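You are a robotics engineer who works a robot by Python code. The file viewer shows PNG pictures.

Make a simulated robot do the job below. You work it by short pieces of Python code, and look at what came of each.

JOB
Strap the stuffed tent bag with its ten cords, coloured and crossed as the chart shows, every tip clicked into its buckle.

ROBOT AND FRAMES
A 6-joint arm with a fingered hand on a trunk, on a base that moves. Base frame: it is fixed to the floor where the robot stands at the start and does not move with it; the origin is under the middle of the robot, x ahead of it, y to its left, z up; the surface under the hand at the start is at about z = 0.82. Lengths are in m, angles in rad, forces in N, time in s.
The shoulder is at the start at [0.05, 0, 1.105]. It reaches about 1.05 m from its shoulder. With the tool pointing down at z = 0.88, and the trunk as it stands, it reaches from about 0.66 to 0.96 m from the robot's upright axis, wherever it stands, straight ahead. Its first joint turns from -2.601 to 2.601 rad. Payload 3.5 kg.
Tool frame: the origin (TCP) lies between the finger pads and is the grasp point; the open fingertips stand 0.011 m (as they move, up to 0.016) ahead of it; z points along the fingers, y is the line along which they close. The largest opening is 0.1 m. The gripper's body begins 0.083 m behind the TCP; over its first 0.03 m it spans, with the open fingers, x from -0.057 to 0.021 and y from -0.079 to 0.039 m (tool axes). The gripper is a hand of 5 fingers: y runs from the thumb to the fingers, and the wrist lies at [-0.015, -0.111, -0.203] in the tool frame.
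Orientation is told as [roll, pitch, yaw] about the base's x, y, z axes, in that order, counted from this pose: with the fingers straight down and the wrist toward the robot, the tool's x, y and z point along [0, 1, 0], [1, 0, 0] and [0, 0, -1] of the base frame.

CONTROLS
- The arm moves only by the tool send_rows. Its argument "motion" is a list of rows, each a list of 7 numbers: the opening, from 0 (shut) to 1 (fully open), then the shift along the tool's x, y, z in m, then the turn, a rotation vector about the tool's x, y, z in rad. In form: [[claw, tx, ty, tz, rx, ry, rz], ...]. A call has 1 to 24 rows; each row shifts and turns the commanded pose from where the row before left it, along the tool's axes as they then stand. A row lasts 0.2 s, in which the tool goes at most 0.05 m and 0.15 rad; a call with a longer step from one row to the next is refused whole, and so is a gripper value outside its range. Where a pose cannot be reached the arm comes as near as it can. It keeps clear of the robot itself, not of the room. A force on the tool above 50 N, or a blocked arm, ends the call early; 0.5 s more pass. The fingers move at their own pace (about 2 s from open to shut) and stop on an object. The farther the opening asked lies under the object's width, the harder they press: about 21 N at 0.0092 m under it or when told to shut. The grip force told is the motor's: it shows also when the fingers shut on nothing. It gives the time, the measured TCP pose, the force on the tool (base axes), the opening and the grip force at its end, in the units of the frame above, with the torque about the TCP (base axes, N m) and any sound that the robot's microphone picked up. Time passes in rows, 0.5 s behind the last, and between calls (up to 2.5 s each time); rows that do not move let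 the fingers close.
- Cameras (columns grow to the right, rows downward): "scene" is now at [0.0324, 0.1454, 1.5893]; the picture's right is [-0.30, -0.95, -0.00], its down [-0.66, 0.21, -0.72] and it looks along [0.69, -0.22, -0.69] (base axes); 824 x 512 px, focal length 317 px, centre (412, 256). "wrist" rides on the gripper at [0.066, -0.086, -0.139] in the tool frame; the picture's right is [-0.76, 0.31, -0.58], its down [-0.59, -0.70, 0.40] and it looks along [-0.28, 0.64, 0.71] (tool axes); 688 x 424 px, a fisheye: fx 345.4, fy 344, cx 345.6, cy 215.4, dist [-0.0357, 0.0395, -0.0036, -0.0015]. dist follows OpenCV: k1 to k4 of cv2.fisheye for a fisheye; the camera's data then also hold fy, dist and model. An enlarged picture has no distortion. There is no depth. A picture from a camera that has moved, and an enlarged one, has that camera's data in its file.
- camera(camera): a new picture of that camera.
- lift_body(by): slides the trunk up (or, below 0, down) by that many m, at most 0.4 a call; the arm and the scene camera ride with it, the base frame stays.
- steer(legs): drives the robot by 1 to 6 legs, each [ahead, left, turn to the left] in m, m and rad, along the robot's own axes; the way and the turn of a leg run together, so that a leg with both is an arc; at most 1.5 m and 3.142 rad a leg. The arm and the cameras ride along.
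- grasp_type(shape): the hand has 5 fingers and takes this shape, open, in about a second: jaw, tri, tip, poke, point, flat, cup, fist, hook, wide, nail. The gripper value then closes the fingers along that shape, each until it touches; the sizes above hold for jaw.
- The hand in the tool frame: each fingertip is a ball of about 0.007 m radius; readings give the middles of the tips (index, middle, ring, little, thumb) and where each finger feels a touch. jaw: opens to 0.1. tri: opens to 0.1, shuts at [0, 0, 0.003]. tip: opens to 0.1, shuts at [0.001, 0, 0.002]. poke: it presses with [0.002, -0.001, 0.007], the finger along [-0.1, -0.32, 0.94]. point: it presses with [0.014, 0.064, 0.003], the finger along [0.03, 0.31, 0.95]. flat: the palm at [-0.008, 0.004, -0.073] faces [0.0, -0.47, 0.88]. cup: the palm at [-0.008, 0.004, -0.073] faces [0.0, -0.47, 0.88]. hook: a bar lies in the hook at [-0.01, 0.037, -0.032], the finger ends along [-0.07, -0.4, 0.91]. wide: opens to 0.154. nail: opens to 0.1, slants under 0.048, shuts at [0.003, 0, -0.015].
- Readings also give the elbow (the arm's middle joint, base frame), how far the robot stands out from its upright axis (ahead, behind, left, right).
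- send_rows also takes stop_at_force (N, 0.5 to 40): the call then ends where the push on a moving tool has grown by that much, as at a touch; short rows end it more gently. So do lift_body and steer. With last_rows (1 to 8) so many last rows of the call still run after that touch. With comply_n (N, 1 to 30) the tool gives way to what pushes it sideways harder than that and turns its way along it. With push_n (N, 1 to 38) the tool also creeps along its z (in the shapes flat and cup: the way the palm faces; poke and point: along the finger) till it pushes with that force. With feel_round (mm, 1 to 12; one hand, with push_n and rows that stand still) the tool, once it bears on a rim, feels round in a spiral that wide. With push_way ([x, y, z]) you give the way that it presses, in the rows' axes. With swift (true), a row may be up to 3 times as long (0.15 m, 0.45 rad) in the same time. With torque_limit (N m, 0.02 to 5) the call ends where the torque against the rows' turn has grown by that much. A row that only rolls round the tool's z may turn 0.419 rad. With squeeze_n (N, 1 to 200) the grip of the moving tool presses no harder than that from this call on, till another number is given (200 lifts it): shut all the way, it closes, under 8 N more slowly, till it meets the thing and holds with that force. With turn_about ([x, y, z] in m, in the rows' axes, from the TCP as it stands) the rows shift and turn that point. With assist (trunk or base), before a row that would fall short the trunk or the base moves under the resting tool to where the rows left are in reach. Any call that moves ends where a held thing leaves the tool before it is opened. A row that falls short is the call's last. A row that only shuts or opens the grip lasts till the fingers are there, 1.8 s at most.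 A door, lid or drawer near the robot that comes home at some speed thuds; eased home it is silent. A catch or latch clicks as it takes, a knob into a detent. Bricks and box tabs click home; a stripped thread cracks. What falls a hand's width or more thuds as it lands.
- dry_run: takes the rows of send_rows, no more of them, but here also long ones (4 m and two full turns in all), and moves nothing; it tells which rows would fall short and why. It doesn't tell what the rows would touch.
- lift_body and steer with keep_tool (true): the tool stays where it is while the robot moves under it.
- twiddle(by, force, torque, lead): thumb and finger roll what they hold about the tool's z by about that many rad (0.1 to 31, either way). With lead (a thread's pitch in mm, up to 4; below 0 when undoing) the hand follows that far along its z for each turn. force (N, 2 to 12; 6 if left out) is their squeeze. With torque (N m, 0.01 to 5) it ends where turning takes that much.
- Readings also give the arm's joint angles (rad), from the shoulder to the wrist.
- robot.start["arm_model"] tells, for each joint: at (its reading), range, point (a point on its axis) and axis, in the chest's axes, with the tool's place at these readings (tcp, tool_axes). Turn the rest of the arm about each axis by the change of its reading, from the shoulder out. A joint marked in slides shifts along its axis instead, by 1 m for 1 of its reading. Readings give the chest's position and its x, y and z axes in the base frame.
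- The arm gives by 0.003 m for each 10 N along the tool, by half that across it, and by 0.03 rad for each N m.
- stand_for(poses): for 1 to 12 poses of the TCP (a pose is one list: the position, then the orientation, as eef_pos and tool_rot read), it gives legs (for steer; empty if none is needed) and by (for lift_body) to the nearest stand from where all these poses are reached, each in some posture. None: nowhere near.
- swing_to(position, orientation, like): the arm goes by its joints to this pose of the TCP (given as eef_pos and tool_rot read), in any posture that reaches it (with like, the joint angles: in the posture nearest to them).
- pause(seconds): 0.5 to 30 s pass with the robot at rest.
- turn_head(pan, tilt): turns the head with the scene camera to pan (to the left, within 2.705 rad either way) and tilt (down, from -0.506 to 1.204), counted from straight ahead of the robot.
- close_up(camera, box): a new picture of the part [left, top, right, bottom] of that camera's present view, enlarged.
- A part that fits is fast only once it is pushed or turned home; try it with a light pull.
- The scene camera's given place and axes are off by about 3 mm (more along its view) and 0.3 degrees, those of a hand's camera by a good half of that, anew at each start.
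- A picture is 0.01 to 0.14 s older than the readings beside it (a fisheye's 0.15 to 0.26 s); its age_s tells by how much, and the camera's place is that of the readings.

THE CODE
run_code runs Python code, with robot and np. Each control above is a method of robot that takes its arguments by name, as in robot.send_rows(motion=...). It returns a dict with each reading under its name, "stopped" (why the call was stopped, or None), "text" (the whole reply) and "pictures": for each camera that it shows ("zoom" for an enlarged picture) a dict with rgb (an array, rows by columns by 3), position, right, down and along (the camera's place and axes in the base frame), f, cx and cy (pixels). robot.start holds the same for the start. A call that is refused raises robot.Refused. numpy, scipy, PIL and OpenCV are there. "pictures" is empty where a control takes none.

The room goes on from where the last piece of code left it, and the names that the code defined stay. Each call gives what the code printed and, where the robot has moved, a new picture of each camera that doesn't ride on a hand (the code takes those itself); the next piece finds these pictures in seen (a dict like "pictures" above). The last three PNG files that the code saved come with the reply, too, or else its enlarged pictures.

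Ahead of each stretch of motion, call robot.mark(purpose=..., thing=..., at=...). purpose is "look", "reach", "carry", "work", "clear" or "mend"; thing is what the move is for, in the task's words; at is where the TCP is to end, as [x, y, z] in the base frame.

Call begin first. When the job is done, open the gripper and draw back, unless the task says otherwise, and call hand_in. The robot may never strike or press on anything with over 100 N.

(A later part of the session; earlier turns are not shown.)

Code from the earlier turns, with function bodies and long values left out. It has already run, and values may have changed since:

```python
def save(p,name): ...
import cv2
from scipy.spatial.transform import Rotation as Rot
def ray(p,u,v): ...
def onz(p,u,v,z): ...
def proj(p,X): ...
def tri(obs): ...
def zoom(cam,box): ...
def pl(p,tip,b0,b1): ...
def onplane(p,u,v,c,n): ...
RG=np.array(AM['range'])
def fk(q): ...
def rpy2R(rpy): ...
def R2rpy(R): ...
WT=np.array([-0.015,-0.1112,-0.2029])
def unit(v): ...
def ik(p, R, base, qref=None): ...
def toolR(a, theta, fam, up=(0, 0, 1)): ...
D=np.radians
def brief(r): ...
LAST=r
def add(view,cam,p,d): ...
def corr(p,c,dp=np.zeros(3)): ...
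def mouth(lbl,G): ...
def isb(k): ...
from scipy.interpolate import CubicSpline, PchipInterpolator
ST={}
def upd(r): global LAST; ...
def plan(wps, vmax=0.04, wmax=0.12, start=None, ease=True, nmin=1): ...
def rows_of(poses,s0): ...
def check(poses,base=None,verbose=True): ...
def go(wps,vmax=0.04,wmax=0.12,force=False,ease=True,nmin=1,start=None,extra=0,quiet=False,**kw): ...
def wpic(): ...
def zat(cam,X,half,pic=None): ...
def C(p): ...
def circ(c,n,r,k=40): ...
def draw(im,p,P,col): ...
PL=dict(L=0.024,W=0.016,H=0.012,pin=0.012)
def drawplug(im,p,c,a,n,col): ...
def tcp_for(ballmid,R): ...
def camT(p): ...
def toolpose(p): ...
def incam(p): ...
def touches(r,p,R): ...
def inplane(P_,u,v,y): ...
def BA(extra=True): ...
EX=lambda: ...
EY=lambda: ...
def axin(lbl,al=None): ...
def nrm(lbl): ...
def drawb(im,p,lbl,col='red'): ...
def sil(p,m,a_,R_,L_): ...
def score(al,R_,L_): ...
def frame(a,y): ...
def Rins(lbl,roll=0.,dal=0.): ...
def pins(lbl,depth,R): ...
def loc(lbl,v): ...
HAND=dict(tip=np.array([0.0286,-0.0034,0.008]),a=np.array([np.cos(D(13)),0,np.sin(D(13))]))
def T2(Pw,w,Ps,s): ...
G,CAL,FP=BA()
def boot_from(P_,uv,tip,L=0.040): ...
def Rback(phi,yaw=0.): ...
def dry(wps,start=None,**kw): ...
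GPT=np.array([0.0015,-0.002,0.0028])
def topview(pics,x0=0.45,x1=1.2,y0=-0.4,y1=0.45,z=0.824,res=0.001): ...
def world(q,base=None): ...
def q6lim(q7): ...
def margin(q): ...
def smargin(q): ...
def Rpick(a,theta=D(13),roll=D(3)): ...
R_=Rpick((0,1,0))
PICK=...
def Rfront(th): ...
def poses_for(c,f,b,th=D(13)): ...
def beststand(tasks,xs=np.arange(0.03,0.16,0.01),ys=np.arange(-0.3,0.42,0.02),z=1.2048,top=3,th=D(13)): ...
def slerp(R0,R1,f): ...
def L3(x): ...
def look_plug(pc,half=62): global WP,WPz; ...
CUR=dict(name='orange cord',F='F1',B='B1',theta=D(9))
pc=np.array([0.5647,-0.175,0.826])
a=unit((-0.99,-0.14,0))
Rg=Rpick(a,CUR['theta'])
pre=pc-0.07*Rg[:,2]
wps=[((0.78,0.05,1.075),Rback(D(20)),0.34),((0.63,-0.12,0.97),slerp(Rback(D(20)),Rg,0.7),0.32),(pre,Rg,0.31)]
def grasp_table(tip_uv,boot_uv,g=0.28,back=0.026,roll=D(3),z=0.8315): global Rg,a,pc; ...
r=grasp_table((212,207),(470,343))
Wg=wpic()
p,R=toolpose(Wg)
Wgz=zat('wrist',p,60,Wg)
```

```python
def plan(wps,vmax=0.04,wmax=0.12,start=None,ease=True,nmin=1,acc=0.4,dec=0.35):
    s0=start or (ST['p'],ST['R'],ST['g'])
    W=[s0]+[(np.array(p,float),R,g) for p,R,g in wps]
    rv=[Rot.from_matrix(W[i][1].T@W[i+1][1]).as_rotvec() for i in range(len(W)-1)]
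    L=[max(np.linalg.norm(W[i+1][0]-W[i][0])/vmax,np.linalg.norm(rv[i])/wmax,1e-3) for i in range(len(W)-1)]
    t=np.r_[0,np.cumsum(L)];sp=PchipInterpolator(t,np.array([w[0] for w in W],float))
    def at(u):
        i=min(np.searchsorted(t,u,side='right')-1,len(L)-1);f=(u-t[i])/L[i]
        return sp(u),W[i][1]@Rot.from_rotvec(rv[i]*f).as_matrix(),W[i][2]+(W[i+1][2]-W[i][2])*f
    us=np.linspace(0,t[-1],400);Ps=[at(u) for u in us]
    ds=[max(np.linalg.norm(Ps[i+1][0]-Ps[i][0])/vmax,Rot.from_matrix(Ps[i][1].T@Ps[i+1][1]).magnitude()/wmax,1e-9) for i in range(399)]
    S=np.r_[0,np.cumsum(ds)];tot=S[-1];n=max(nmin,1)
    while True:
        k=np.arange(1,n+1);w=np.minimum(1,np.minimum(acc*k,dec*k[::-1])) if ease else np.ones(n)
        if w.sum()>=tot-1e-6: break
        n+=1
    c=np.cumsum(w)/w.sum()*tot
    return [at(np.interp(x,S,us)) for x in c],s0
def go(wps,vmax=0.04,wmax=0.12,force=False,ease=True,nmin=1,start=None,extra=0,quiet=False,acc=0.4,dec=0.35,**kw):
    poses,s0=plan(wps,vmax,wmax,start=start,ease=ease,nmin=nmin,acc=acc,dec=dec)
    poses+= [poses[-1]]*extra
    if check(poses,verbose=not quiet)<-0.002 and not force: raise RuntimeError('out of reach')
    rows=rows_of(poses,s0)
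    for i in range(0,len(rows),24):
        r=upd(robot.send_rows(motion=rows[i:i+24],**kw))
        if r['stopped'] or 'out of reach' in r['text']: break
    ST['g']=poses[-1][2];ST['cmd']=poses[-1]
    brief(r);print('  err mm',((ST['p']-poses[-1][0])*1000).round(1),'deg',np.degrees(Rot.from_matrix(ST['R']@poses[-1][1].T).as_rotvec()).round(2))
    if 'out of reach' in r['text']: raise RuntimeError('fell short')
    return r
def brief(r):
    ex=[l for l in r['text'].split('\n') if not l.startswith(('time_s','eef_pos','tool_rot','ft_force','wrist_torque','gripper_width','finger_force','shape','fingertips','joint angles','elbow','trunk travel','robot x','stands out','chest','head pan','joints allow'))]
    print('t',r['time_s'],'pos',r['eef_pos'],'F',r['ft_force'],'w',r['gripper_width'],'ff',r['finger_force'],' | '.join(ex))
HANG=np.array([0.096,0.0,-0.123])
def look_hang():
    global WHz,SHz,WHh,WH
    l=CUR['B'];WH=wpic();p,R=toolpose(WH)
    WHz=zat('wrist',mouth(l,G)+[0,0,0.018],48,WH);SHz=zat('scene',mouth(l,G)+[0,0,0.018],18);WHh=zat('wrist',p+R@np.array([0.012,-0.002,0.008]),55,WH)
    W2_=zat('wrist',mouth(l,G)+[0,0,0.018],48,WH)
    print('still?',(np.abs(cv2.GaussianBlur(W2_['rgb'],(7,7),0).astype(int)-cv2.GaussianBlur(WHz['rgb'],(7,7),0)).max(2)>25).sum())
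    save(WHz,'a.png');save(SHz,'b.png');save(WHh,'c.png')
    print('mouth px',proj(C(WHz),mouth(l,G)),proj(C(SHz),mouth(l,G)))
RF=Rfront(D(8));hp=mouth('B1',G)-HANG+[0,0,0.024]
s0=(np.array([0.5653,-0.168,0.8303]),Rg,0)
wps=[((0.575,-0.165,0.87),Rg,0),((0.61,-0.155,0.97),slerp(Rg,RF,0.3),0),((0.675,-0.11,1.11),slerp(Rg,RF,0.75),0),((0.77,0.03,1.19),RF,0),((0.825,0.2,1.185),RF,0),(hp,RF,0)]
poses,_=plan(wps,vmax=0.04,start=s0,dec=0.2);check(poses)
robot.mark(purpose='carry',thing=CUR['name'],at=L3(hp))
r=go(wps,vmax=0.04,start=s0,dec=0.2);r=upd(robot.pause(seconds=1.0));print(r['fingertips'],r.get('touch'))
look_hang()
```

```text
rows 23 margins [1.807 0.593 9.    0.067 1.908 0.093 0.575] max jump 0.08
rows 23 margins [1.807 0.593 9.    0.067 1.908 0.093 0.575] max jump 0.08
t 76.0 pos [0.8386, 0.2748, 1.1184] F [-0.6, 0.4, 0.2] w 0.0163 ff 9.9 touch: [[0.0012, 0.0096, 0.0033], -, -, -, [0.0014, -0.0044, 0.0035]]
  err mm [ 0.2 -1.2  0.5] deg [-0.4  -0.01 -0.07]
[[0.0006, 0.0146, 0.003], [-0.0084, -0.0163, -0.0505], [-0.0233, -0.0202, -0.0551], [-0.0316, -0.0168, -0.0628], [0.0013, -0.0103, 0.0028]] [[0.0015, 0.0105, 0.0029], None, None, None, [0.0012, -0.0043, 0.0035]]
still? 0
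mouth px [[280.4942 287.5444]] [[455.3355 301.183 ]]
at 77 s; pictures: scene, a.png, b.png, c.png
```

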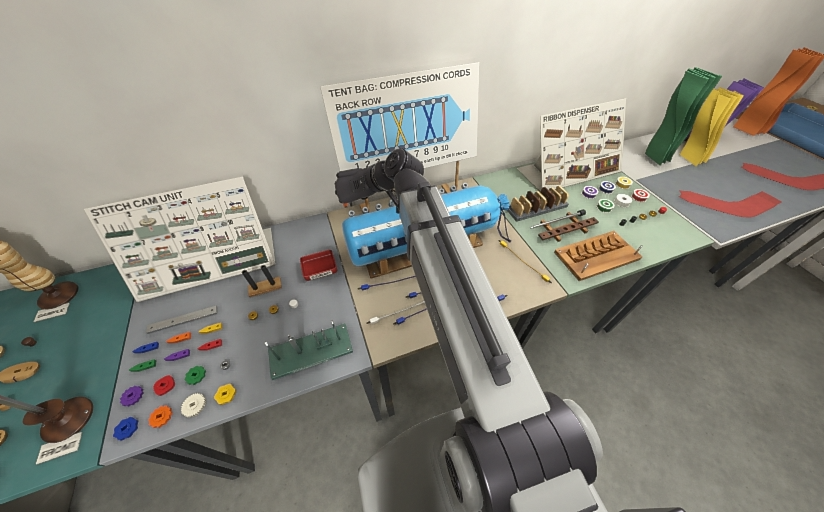

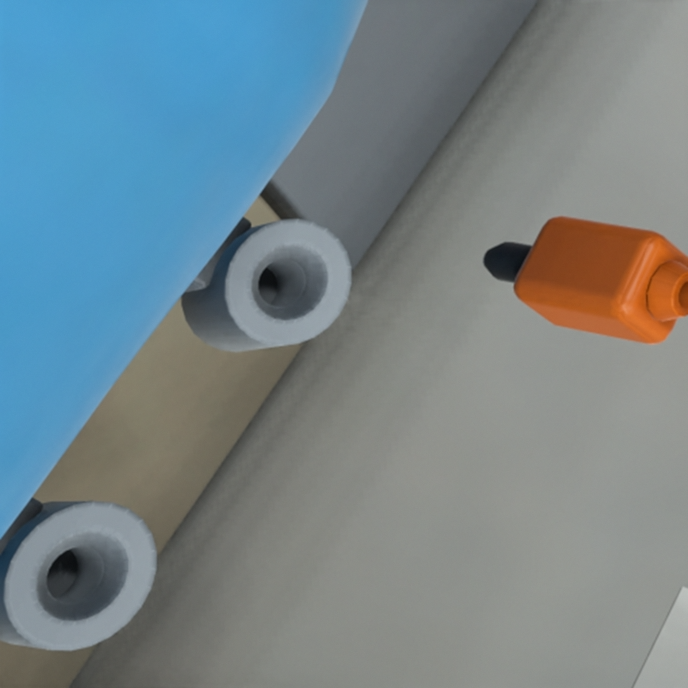

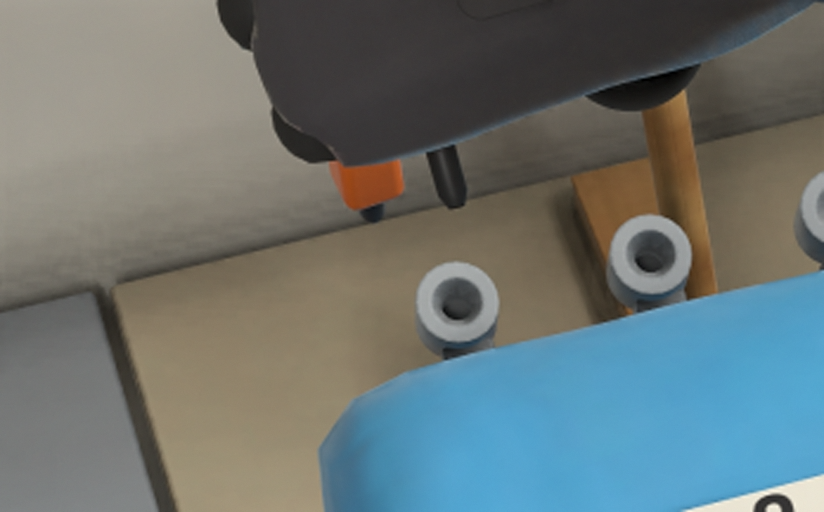

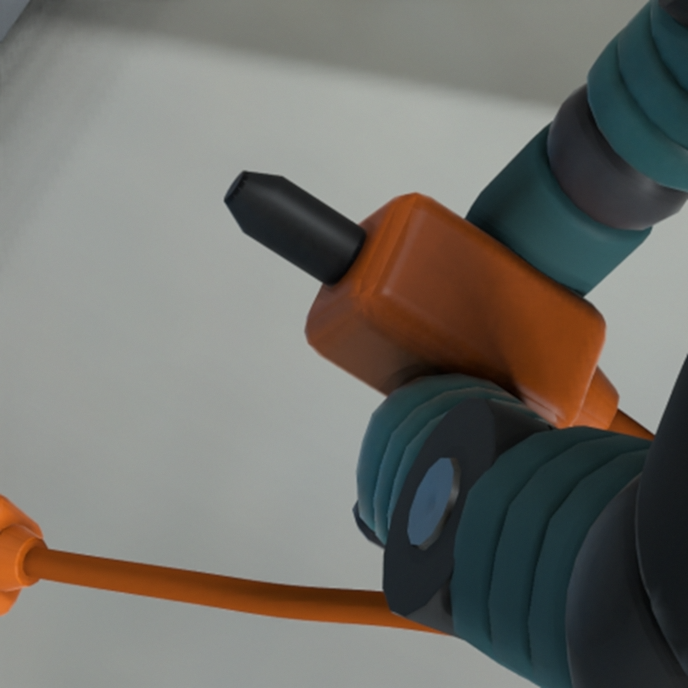

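```python
def measure_hang(wm,wt,sm,st,ht,hb,hs=None):
    global DH,HAND
    p,R=toolpose(WHz)
    m,e1=T2(WHz,wm,SHz,sm);t,e2=T2(WHz,wt,SHz,st);DH=m-t
    print('mouth-model',m-mouth(CUR['B'],G),'err',round(e1[0],4),round(e2[0],4),'move',DH,'hang',mouth(CUR['B'],G)-DH-p)
    tc=LAST.get('touch');y=0.5*(tc[0][1]+tc[4][1])
    t_=inplane(WHh,*ht,y);b_=inplane(WHh,*hb,y);print('held y',y,t_,unit(t_-b_),np.linalg.norm(t_-b_))
    if hs is not None:
        X,e=T2(WHh,ht,SHz,hs);print('held tri',R.T@(X-p),e[0])
    HAND=dict(tip=t_,a=unit(t_-b_))
def lower_in(extra=0.012):
    p=toolpose(WHz)[0];d=DH;R=ST['cmd'][1];h=min(0.008,-d[2]*0.7)
    robot.mark(purpose='carry',thing=CUR['name'],at=L3(p+d+[0,0,-extra]))
    return go([(p+d+[0.0008,0,h],R,0),(p+d+[0.0008,0,-0.002],R,0),(p+d+[-0.002,0,-extra],R,0)],vmax=0.005,start=(p,R,0),acc=0.3,dec=0.4,quiet=True)
measure_hang((288,283),(488,261),(457,300),(373,217),(236,187),(347,254),(456,205))
```

```text
mouth-model [-0.0032 -0.0003  0.0032] err 0.0001 0.0 move [-0.0056 -0.0145 -0.0241] hang [ 0.1007  0.0138 -0.1223]
held y 0.0031000000000000003 [0.0275 0.0031 0.0059] [0.9922 0.     0.1249] 0.011346622659498918
held tri [0.0282 0.0019 0.0039] 0.00017519994090248978
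at 77 s; pictures: none, as the robot has not moved
```

```python
def look_landed():
    l=CUR['B'];W_=wpic();save(zat('wrist',mouth(l,G)+[0,0,0.012],48,W_),'a.png');save(zat('scene',mouth(l,G)+[0,0,0.012],18),'b.png')
r=lower_in();look_landed()
```

```text
t 79.7 pos [0.8309, 0.2608, 1.0815] F [0.3, 1.1, -0.4] w 0.0163 ff 9.4 touch: [[0.0018, 0.0099, 0.0026], -, -, -, [0.0014, -0.0045, 0.0034]]
  err mm [-0.8 -1.4  0.2] deg [-0.28 -0.06  0.05]
at 80 s; pictures: scene, a.png, b.png
```

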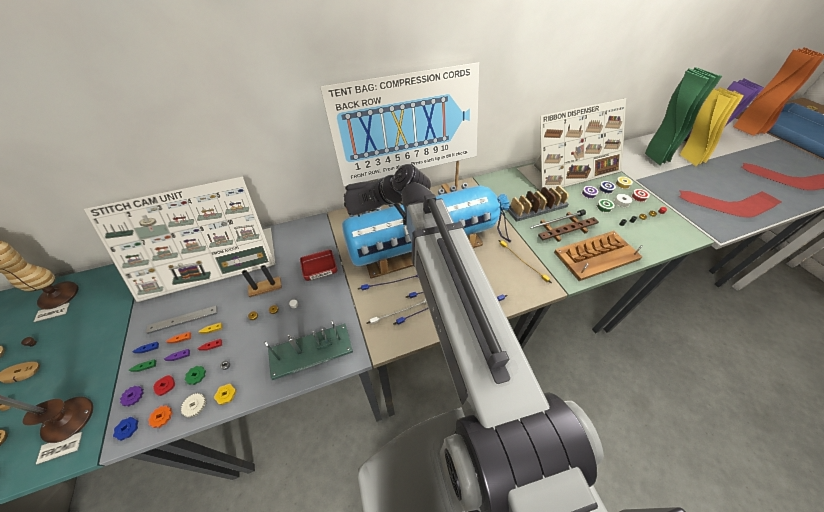

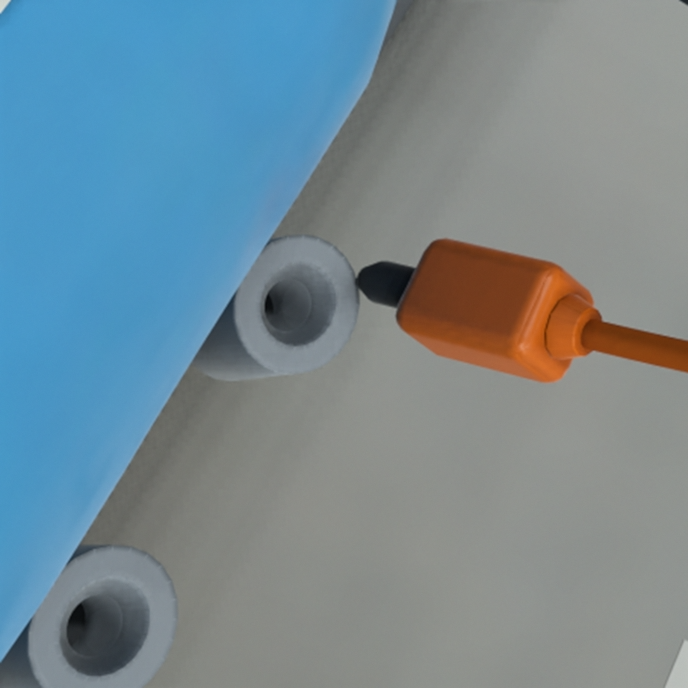

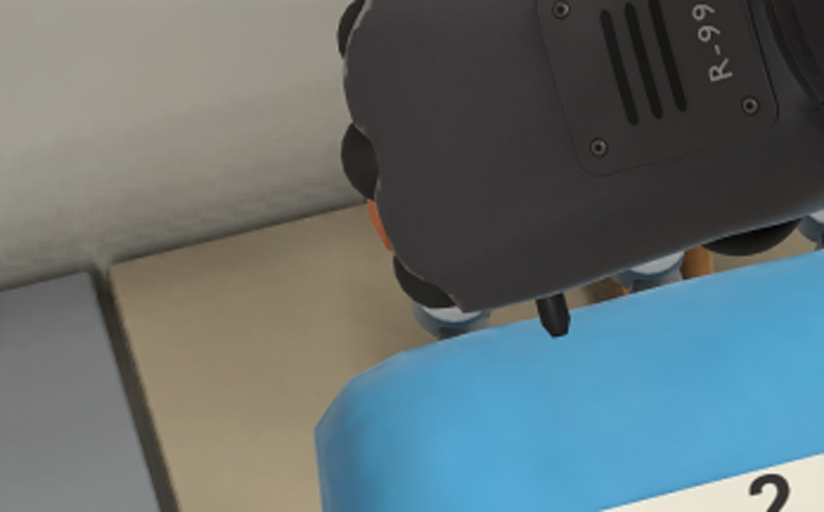

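```python
l=CUR['B'];W_=wpic();Wl=zat('wrist',mouth(l,G)+[0,0,0.012],48,W_);save(Wl,'a.png')
print(ray(C(WHz),488,261),ray(C(Wl),361,283),ray(C(Wl),296,305))
o,d=ray(C(Wl),361,283);m=mouth(l,G);o2,d2=ray(C(Wl),296,305);m=o2+d2*((m-o2)@d2)
X=o+d*((m-o)@axin(l))/(d@axin(l));print('on the mouth plane',loc(l,X-m)*1000,X-m)
print('boot now',ray(C(Wl),592,335),'boot before',ray(C(WHh),33,563))
Wx=zoom('wrist',[200,290,334,424]);save(Wx,'b.png')
```

```text
(array([0.6971, 0.1819, 1.166 ]), array([ 0.7681,  0.3474, -0.5378])) (array([0.6894, 0.1659, 1.1305]), array([ 0.7892,  0.3715, -0.489 ])) (array([0.6894, 0.1659, 1.1305]), array([ 0.7855,  0.3515, -0.5095]))
on the mouth plane [0.     7.763  6.8872] [0.0051 0.0081 0.004 ]
boot now (array([0.6894, 0.1659, 1.1305]), array([ 0.8295,  0.3968, -0.393 ])) boot before (array([0.6971, 0.1819, 1.166 ]), array([ 0.8083,  0.3772, -0.4521]))
at 80 s; pictures: a.png, b.png
```

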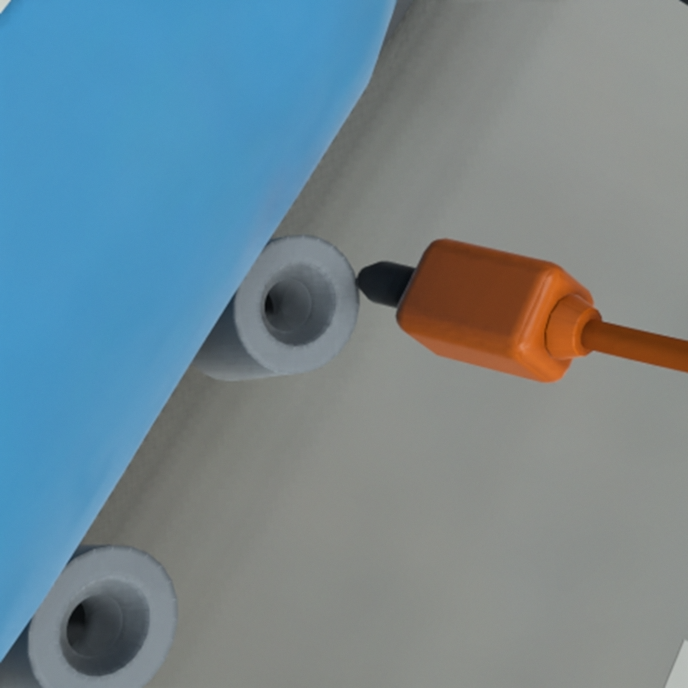

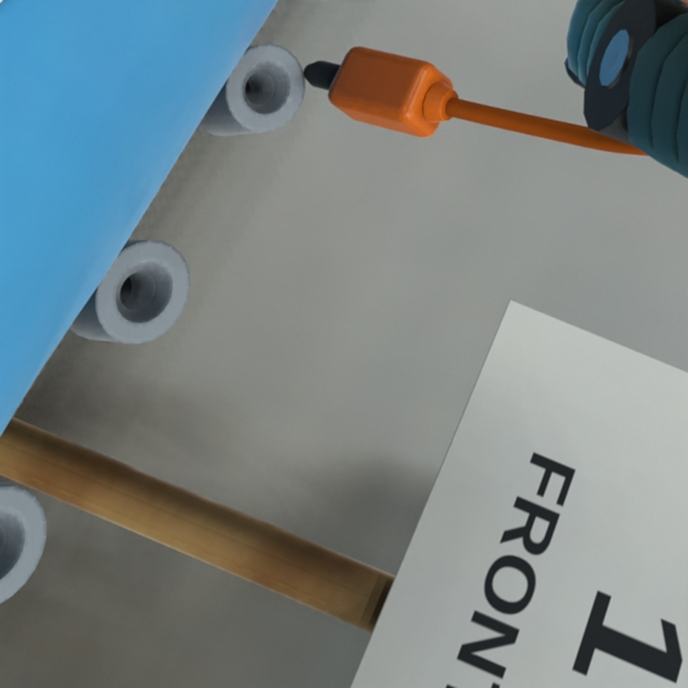

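```python
p=toolpose(Wl)[0];R=ST['cmd'][1]
tg=p+[0.001,-0.002,0.03]
robot.mark(purpose='mend',thing=CUR['name'],at=L3(tg))
r=go([(tg,R,0)],vmax=0.008,start=(p,R,0),quiet=True)
def tipdir():
    W_=wpic();z=zat('wrist',mouth(CUR['B'],G)+[0,0,0.018],48,W_);return z
def darkblob(P_,near,rad=120,thr=60):
    im=cv2.GaussianBlur(P_['rgb'],(5,5),0).astype(int);msk=((im.max(2)<thr)&(im.max(2)-im.min(2)<30)).astype(np.uint8)
    n,lab,st,ce=cv2.connectedComponentsWithStats(msk)
    return [(ce[i].round(1),st[i,4]) for i in range(1,n) if st[i,4]>150 and np.linalg.norm(ce[i]-near)<rad]
for k in range(4):
    z=tipdir();print(darkblob(z,(420,270),200));r=upd(robot.pause(seconds=0.5));print(r['time_s'])
look_hang()
```

```text
t 81.2 pos [0.8318, 0.2597, 1.1118] F [0.9, -0.1, 0.9] w 0.0163 ff 9.2 touch: [[0.0007, 0.0095, 0.0029], -, -, -, [0.0004, -0.0041, 0.0034]]
  err mm [-0.9  1.3  0.1] deg [-0.29 -0.   -0.01]
[(array([377.2, 273.4]), np.int32(1461)), (array([262.2, 291.7]), np.int32(635))]
82.2
[(array([376.9, 280.8]), np.int32(1441)), (array([262.3, 291.4]), np.int32(636))]
82.7
[(array([376.8, 280.8]), np.int32(1415)), (array([261.4, 291. ]), np.int32(550))]
83.2
[(array([376.7, 280.8]), np.int32(1409)), (array([261.3, 290.9]), np.int32(541))]
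83.7
still? 0
mouth px [[272.8795 292.6017]] [[455.6885 301.3218]]
at 84 s; pictures: scene, a.png, b.png, c.png
```

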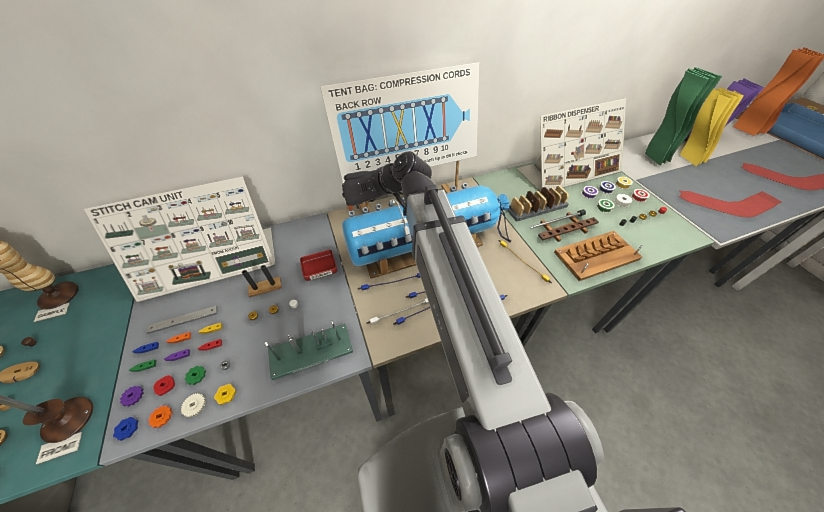

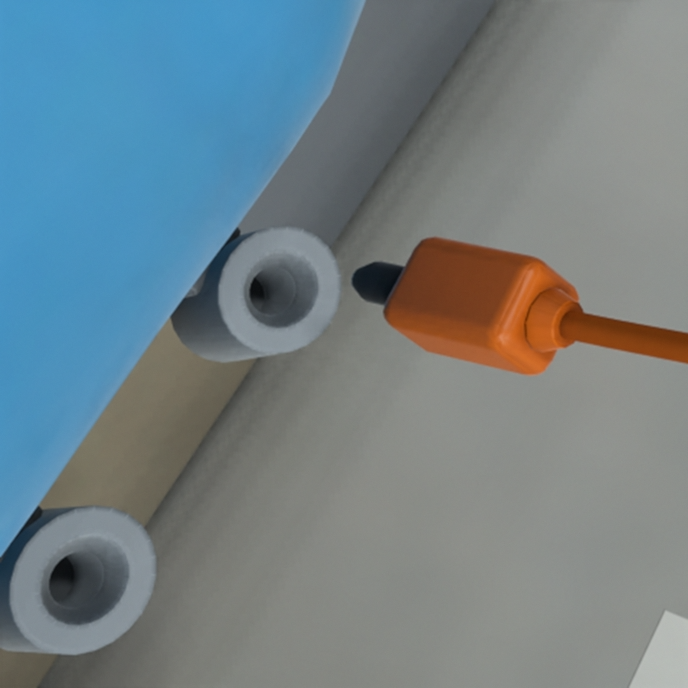

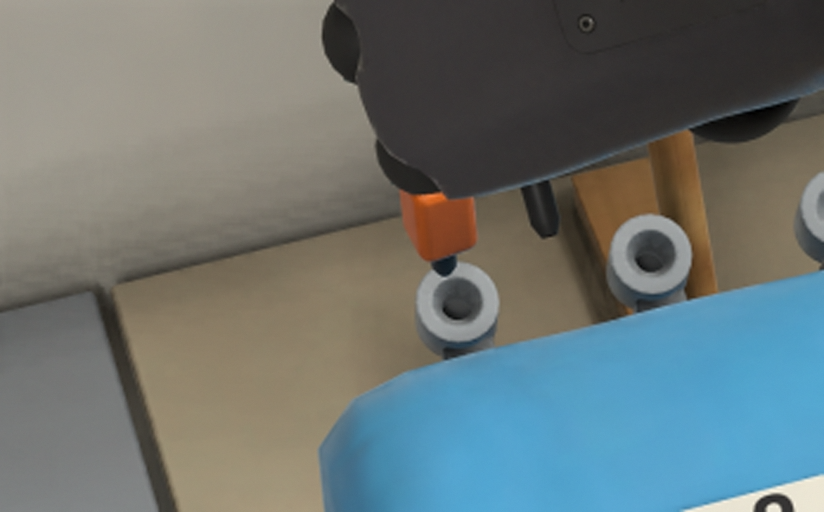

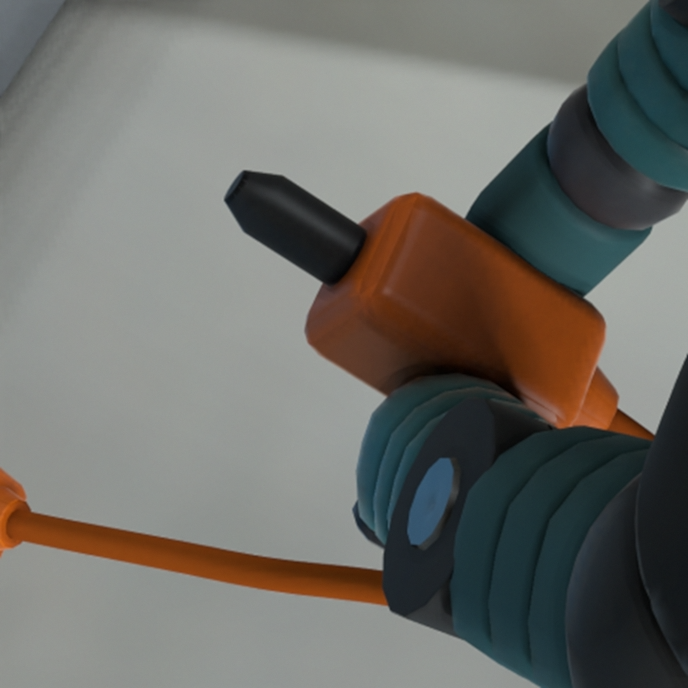

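```python
measure_hang((279,291),(357,282),(457,300),(445,271),(236,187),(347,254),(545,234))
print(ray(C(WHz),357,282))
b,e=T2(WHz,(570,326),SHz,(433,150));print(b,e)
```

```text
mouth-model [-0.0018 -0.0003  0.002 ] err 0.0001 0.0003 move [ 0.0067 -0.0016 -0.0154] hang [ 0.0956  0.0181 -0.1259]
held y 0.0027500000000000003 [0.0276 0.0028 0.0053] [0.9922 0.     0.1249] 0.0113017228322957
held tri [0.0279 0.0034 0.0062] 0.0004555664840010592
(array([0.6899, 0.1648, 1.1609]), array([ 0.7539,  0.3593, -0.55  ]))
[0.9181 0.2754 1.0285] [0.0004963323316198219, 0.0004963323316198991]
at 84 s; pictures: none, as the robot has not moved
```

```python
def hover(h=0.009):
    p=toolpose(WHz)[0];R=ST['cmd'][1];tg=p+DH+[0,0,h]
    robot.mark(purpose='carry',thing=CUR['name'],at=L3(tg))
    r=go([(tg,R,0)],vmax=0.004,start=(p,R,0),quiet=True,acc=0.3,dec=0.3);upd(robot.pause(seconds=0.5));look_hang()
hover()
```

```text
t 85.1 pos [0.8395, 0.2575, 1.105] F [-0.3, -0.3, -0.4] w 0.0163 ff 9.6 touch: [[0.0003, 0.0097, 0.0031], -, -, -, [0.0016, -0.0047, 0.0026]]
  err mm [ 0.8 -0.5 -0.8] deg [-0.29 -0.   -0.01]
still? 0
mouth px [[266.8644 294.1306]] [[455.6885 301.3218]]
at 86 s; pictures: scene, a.png, b.png, c.png
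```

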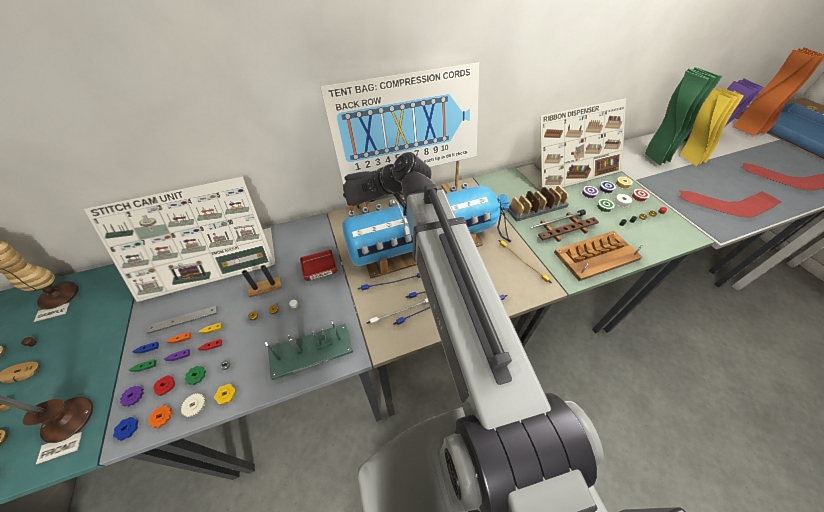

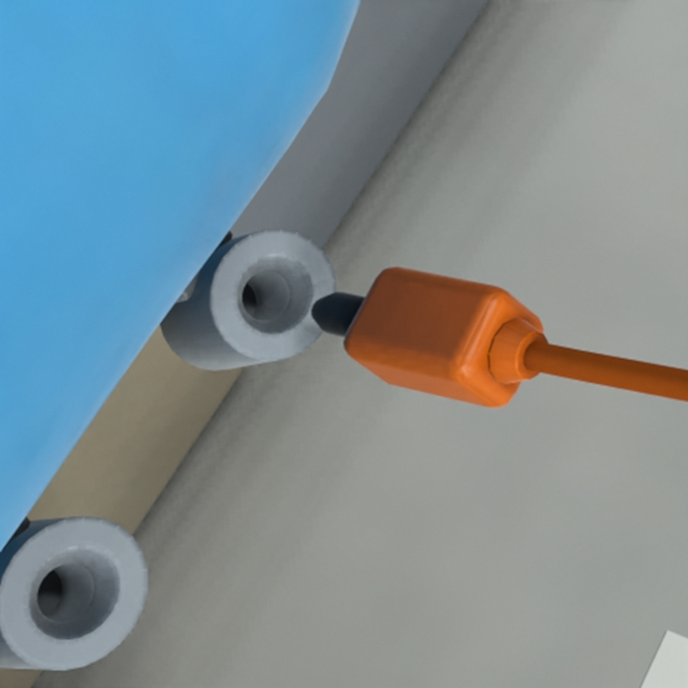

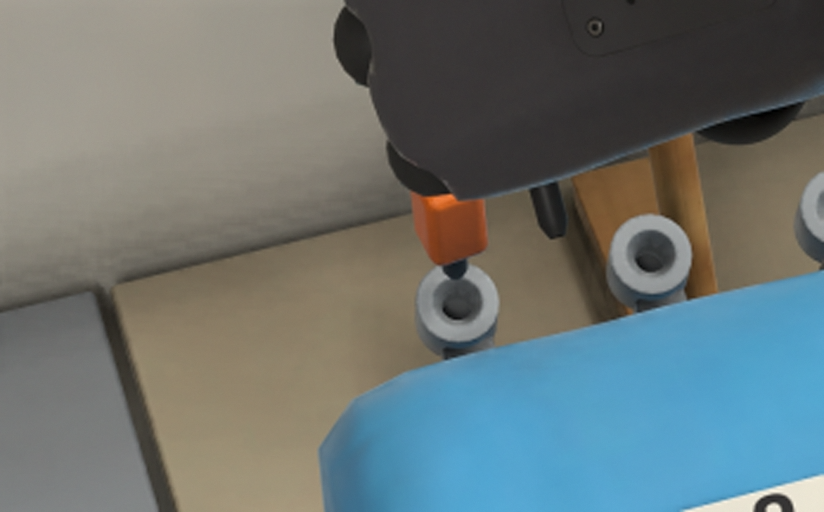

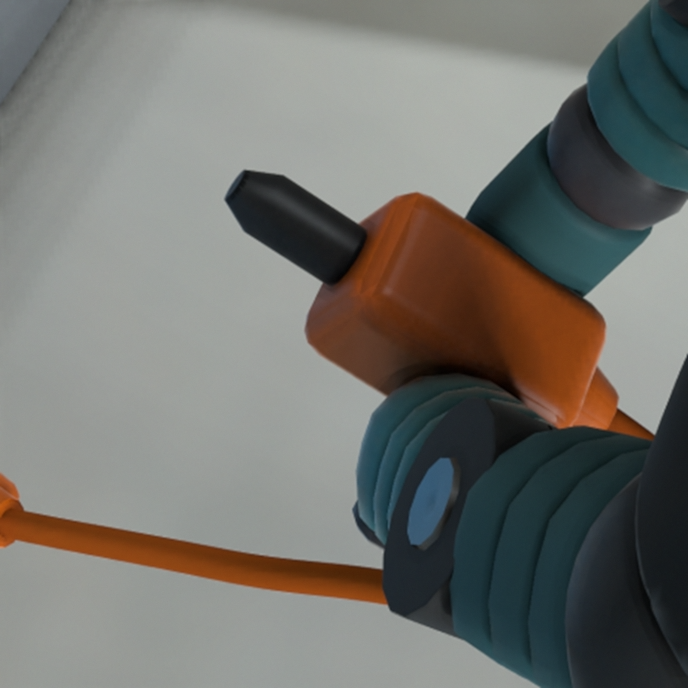

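```python
measure_hang((273,295),(316,312),(457,300),(456,274),(236,187),(347,254),(555,236))
def drop_in(extra=0.012):
    p=toolpose(WHz)[0];d=DH;R=ST['cmd'][1]
    robot.mark(purpose='carry',thing=CUR['name'],at=L3(p+d+[0,0,-extra]))
    return go([(p+d+[0,0,-0.001],R,0),(p+d+[-0.001,0,-0.005],R,0),(p+d+[-0.003,0,-extra],R,0)],vmax=0.003,start=(p,R,0),acc=0.4,dec=0.6,quiet=True)
if np.linalg.norm(DH[:2])<0.003:
    drop_in();look_landed()
```

```text
mouth-model [-0.0012 -0.0003  0.0016] err 0.0002 0.0003 move [ 0.0006  0.0009 -0.0083] hang [ 0.095   0.0176 -0.1264]
held y 0.0033000000000000004 [0.0274 0.0033 0.0062] [0.9922 0.     0.1249] 0.011372279703615035
held tri [0.0281 0.0032 0.0058] 0.000556781328528748
t 87.8 pos [0.8368, 0.2586, 1.0845] F [0.3, -0.7, 0.1] w 0.0163 ff 9.5 touch: [[0.0013, 0.0095, 0.0027], -, -, -, [0.0008, -0.0036, 0.0025]]
  err mm [ 0.4  0.1 -0.8] deg [-0.39 -0.12 -0.01]
at 88 s; pictures: scene, a.png, b.png
```

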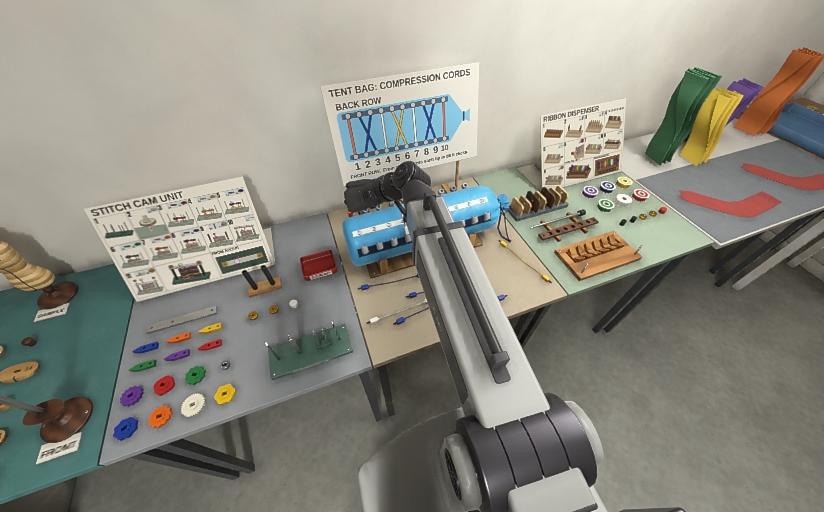

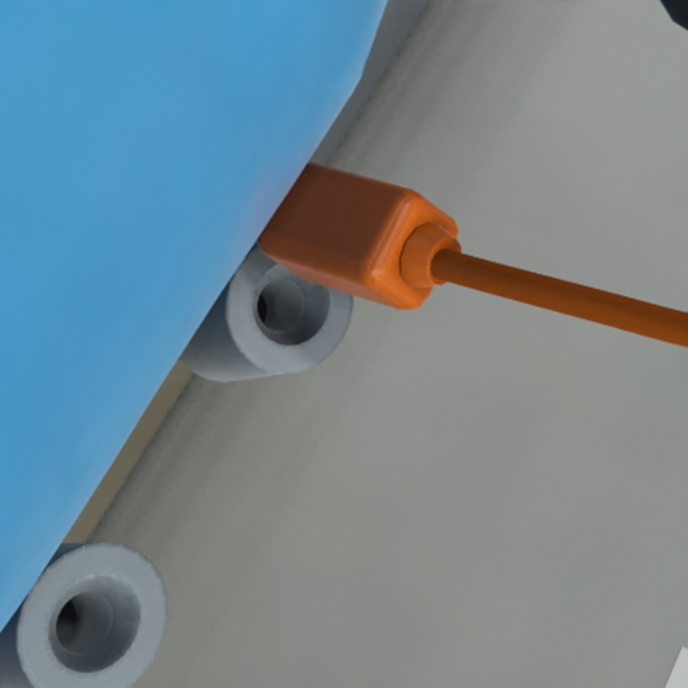

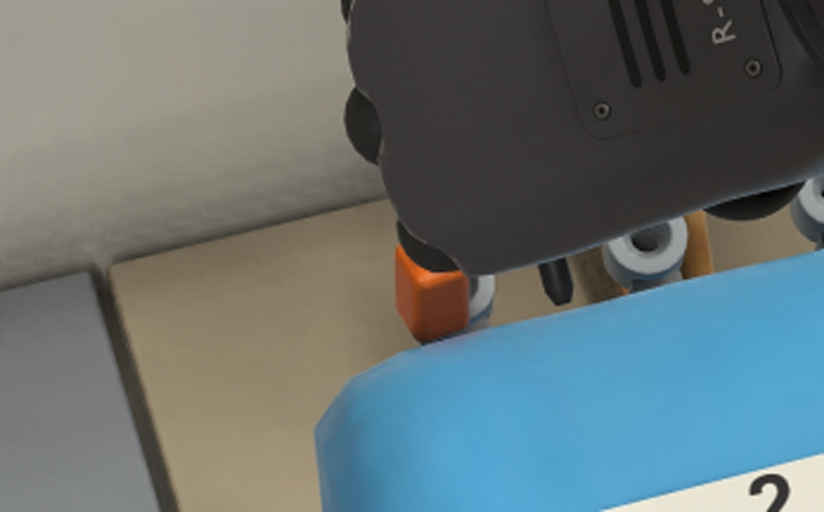

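```python
l=CUR['B'];W_=wpic();Wl=zat('wrist',mouth(l,G)+[0,0,0.012],48,W_);Sl=zat('scene',mouth(l,G)+[0,0,0.012],18)
print('boot before',ray(C(WHz),535,355),'now',ray(C(Wl),440,265))
m,e=T2(Wl,(288,307),Sl,(453,286));print(m,e,proj(C(Sl),mouth(l,G)))
c,e=T2(Wl,(350,237),Sl,(432,290));print('body',c,e,c-m)
print(toolpose(WHz)[0],toolpose(Wl)[0])
save(zoom('wrist',[190,280,334,424]),'a.png');save(zat('scene',mouth(l,G)+[0,0,0.03],30),'b.png');save(W_,'c.png')
```

```text
boot before (array([0.6966, 0.1629, 1.1543]), array([ 0.7961,  0.3861, -0.4661])) now (array([0.6941, 0.1634, 1.1329]), array([ 0.7834,  0.4036, -0.4726]))
[0.9351 0.2757 0.9695] [0.0005080386798473575, 0.0005080386798471759] [[451.4885 281.4218]]
body [0.9217 0.2812 0.981 ] [0.00016069900058719315, 0.00016069900058728235] [-0.0134  0.0055  0.0115]
[0.8389 0.2576 1.1056] [0.8364 0.258  1.084 ]
at 88 s; pictures: a.png, b.png, c.png
```

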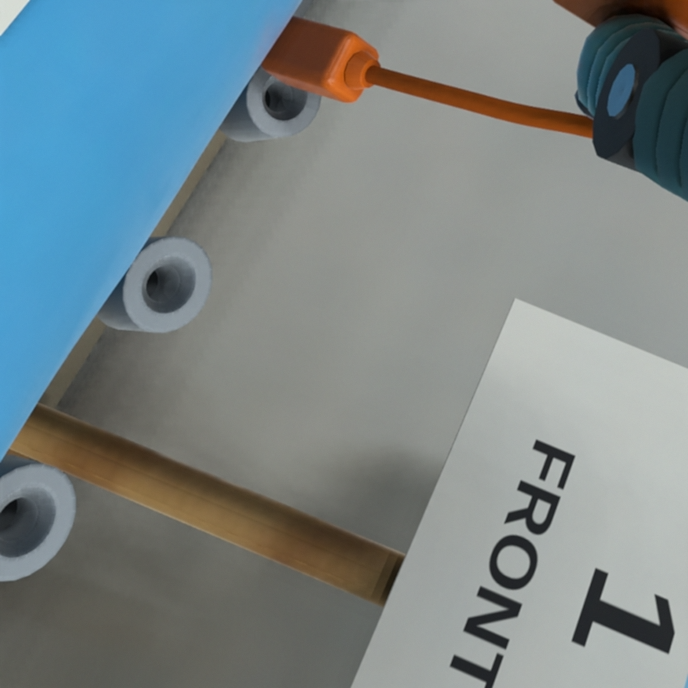

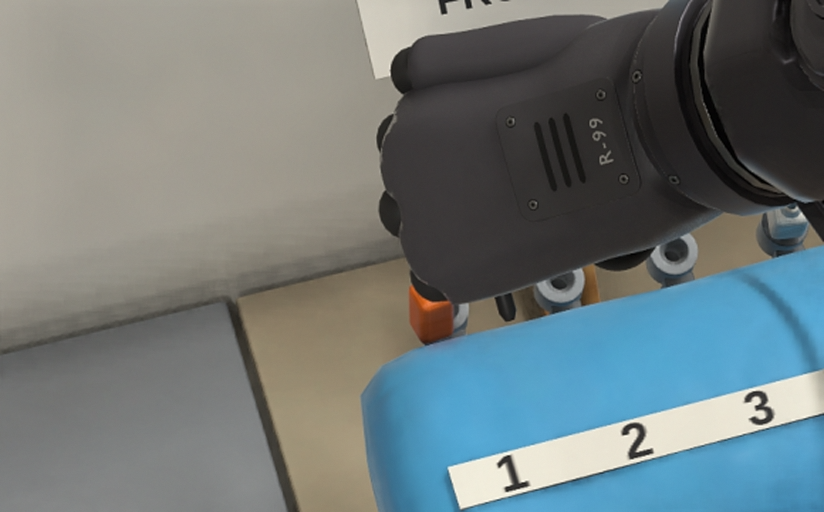

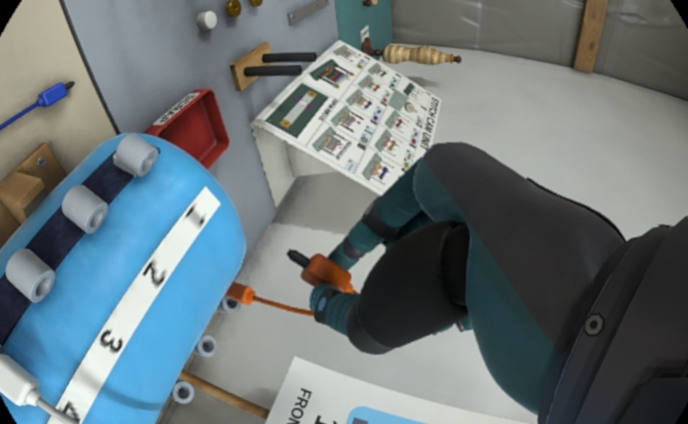

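```python
p=toolpose(Wl)[0];R=ST['cmd'][1]
tg=np.array([0.840,0.257,1.108])
robot.mark(purpose='mend',thing=CUR['name'],at=L3(tg))
r=go([(p+[0,0,0.02],R,0),(tg,R,0)],vmax=0.006,start=(p,R,0),quiet=True,dec=0.3);upd(robot.pause(seconds=0.6));look_hang()
```

```text
t 90.1 pos [0.8398, 0.2573, 1.1101] F [-0.9, -0.5, -0.8] w 0.0163 ff 9.7 touch: [[0.0009, 0.0095, 0.0024], -, -, -, [0.0017, -0.0043, 0.0024]]
  err mm [-0.2  0.3  2.1] deg [-0.23 -0.05 -0.01]
still? 0
mouth px [[268.0558 294.4938]] [[455.6885 301.3218]]
at 91 s; pictures: scene, a.png, b.png, c.png
```

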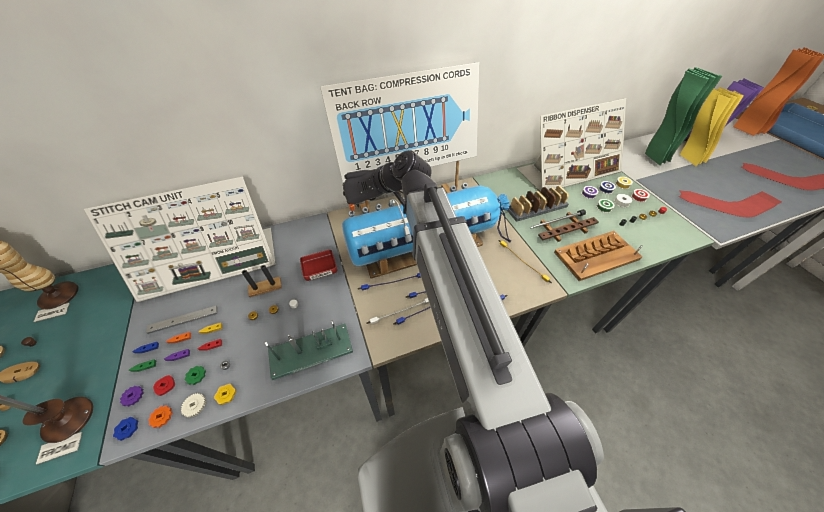

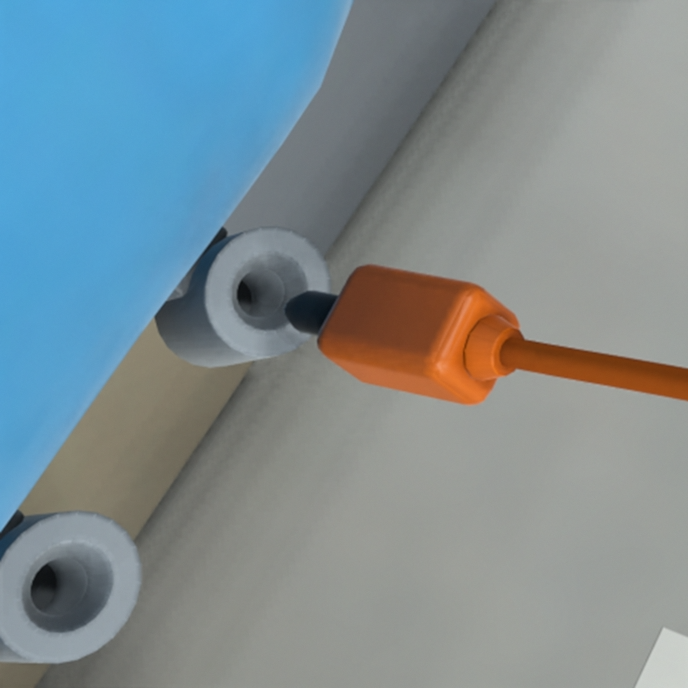

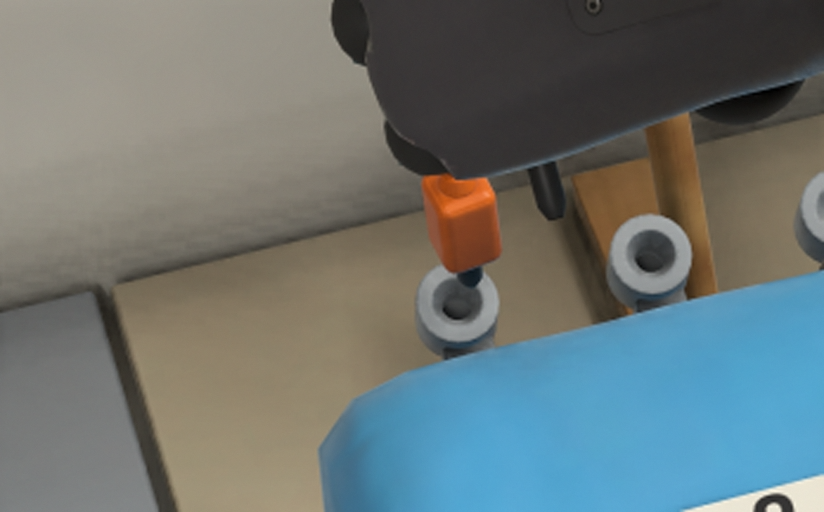

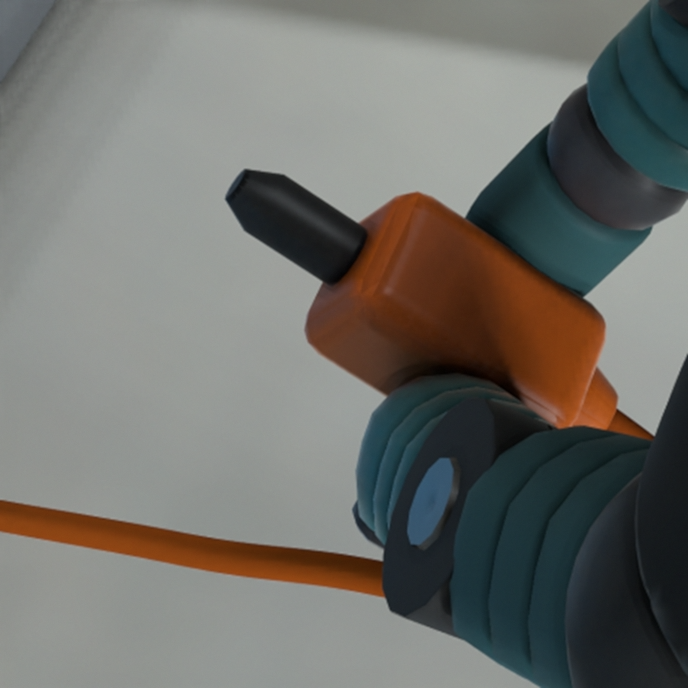

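```python
measure_hang((267,291),(289,311),(457,300),(472,283),(236,186),(347,253),(554,216))
def enter():
    p=toolpose(WHz)[0];d=DH;R=ST['cmd'][1];ex=EX()
    robot.mark(purpose='carry',thing=CUR['name'],at=L3(p+d+0.004*ex+[0,0,-0.004]))
    h=min(0.005,-0.6*d[2])
    return go([(p+d+0.0005*ex+[0,0,h],R,0),(p+d+0.002*ex,R,0),(p+d+0.004*ex+[0,0,-0.004],R,0)],vmax=0.003,start=(p,R,0),acc=0.4,dec=0.5,quiet=True)
enter();look_landed()
```

```text
mouth-model [-0.0012 -0.0003  0.0009] err 0.0004 0.0001 move [ 0.0042  0.0039 -0.0082] hang [ 0.0905  0.0154 -0.1294]
held y 0.0039 [0.0272 0.0039 0.0071] [0.9922 0.     0.125 ] 0.01144056279539219
held tri [0.0274 0.0034 0.0063] 2.0204703046662816e-05
t 92.6 pos [0.8489, 0.2617, 1.0962] F [0.4, 0.4, -0.4] w 0.0163 ff 9.3 touch: [[0.0006, 0.0098, 0.0028], -, -, -, [0.0006, -0.0039, 0.0028]]
  err mm [ 1.1  0.8 -0.1] deg [-0.23 -0.05 -0.01]
at 93 s; pictures: scene, a.png, b.png
```

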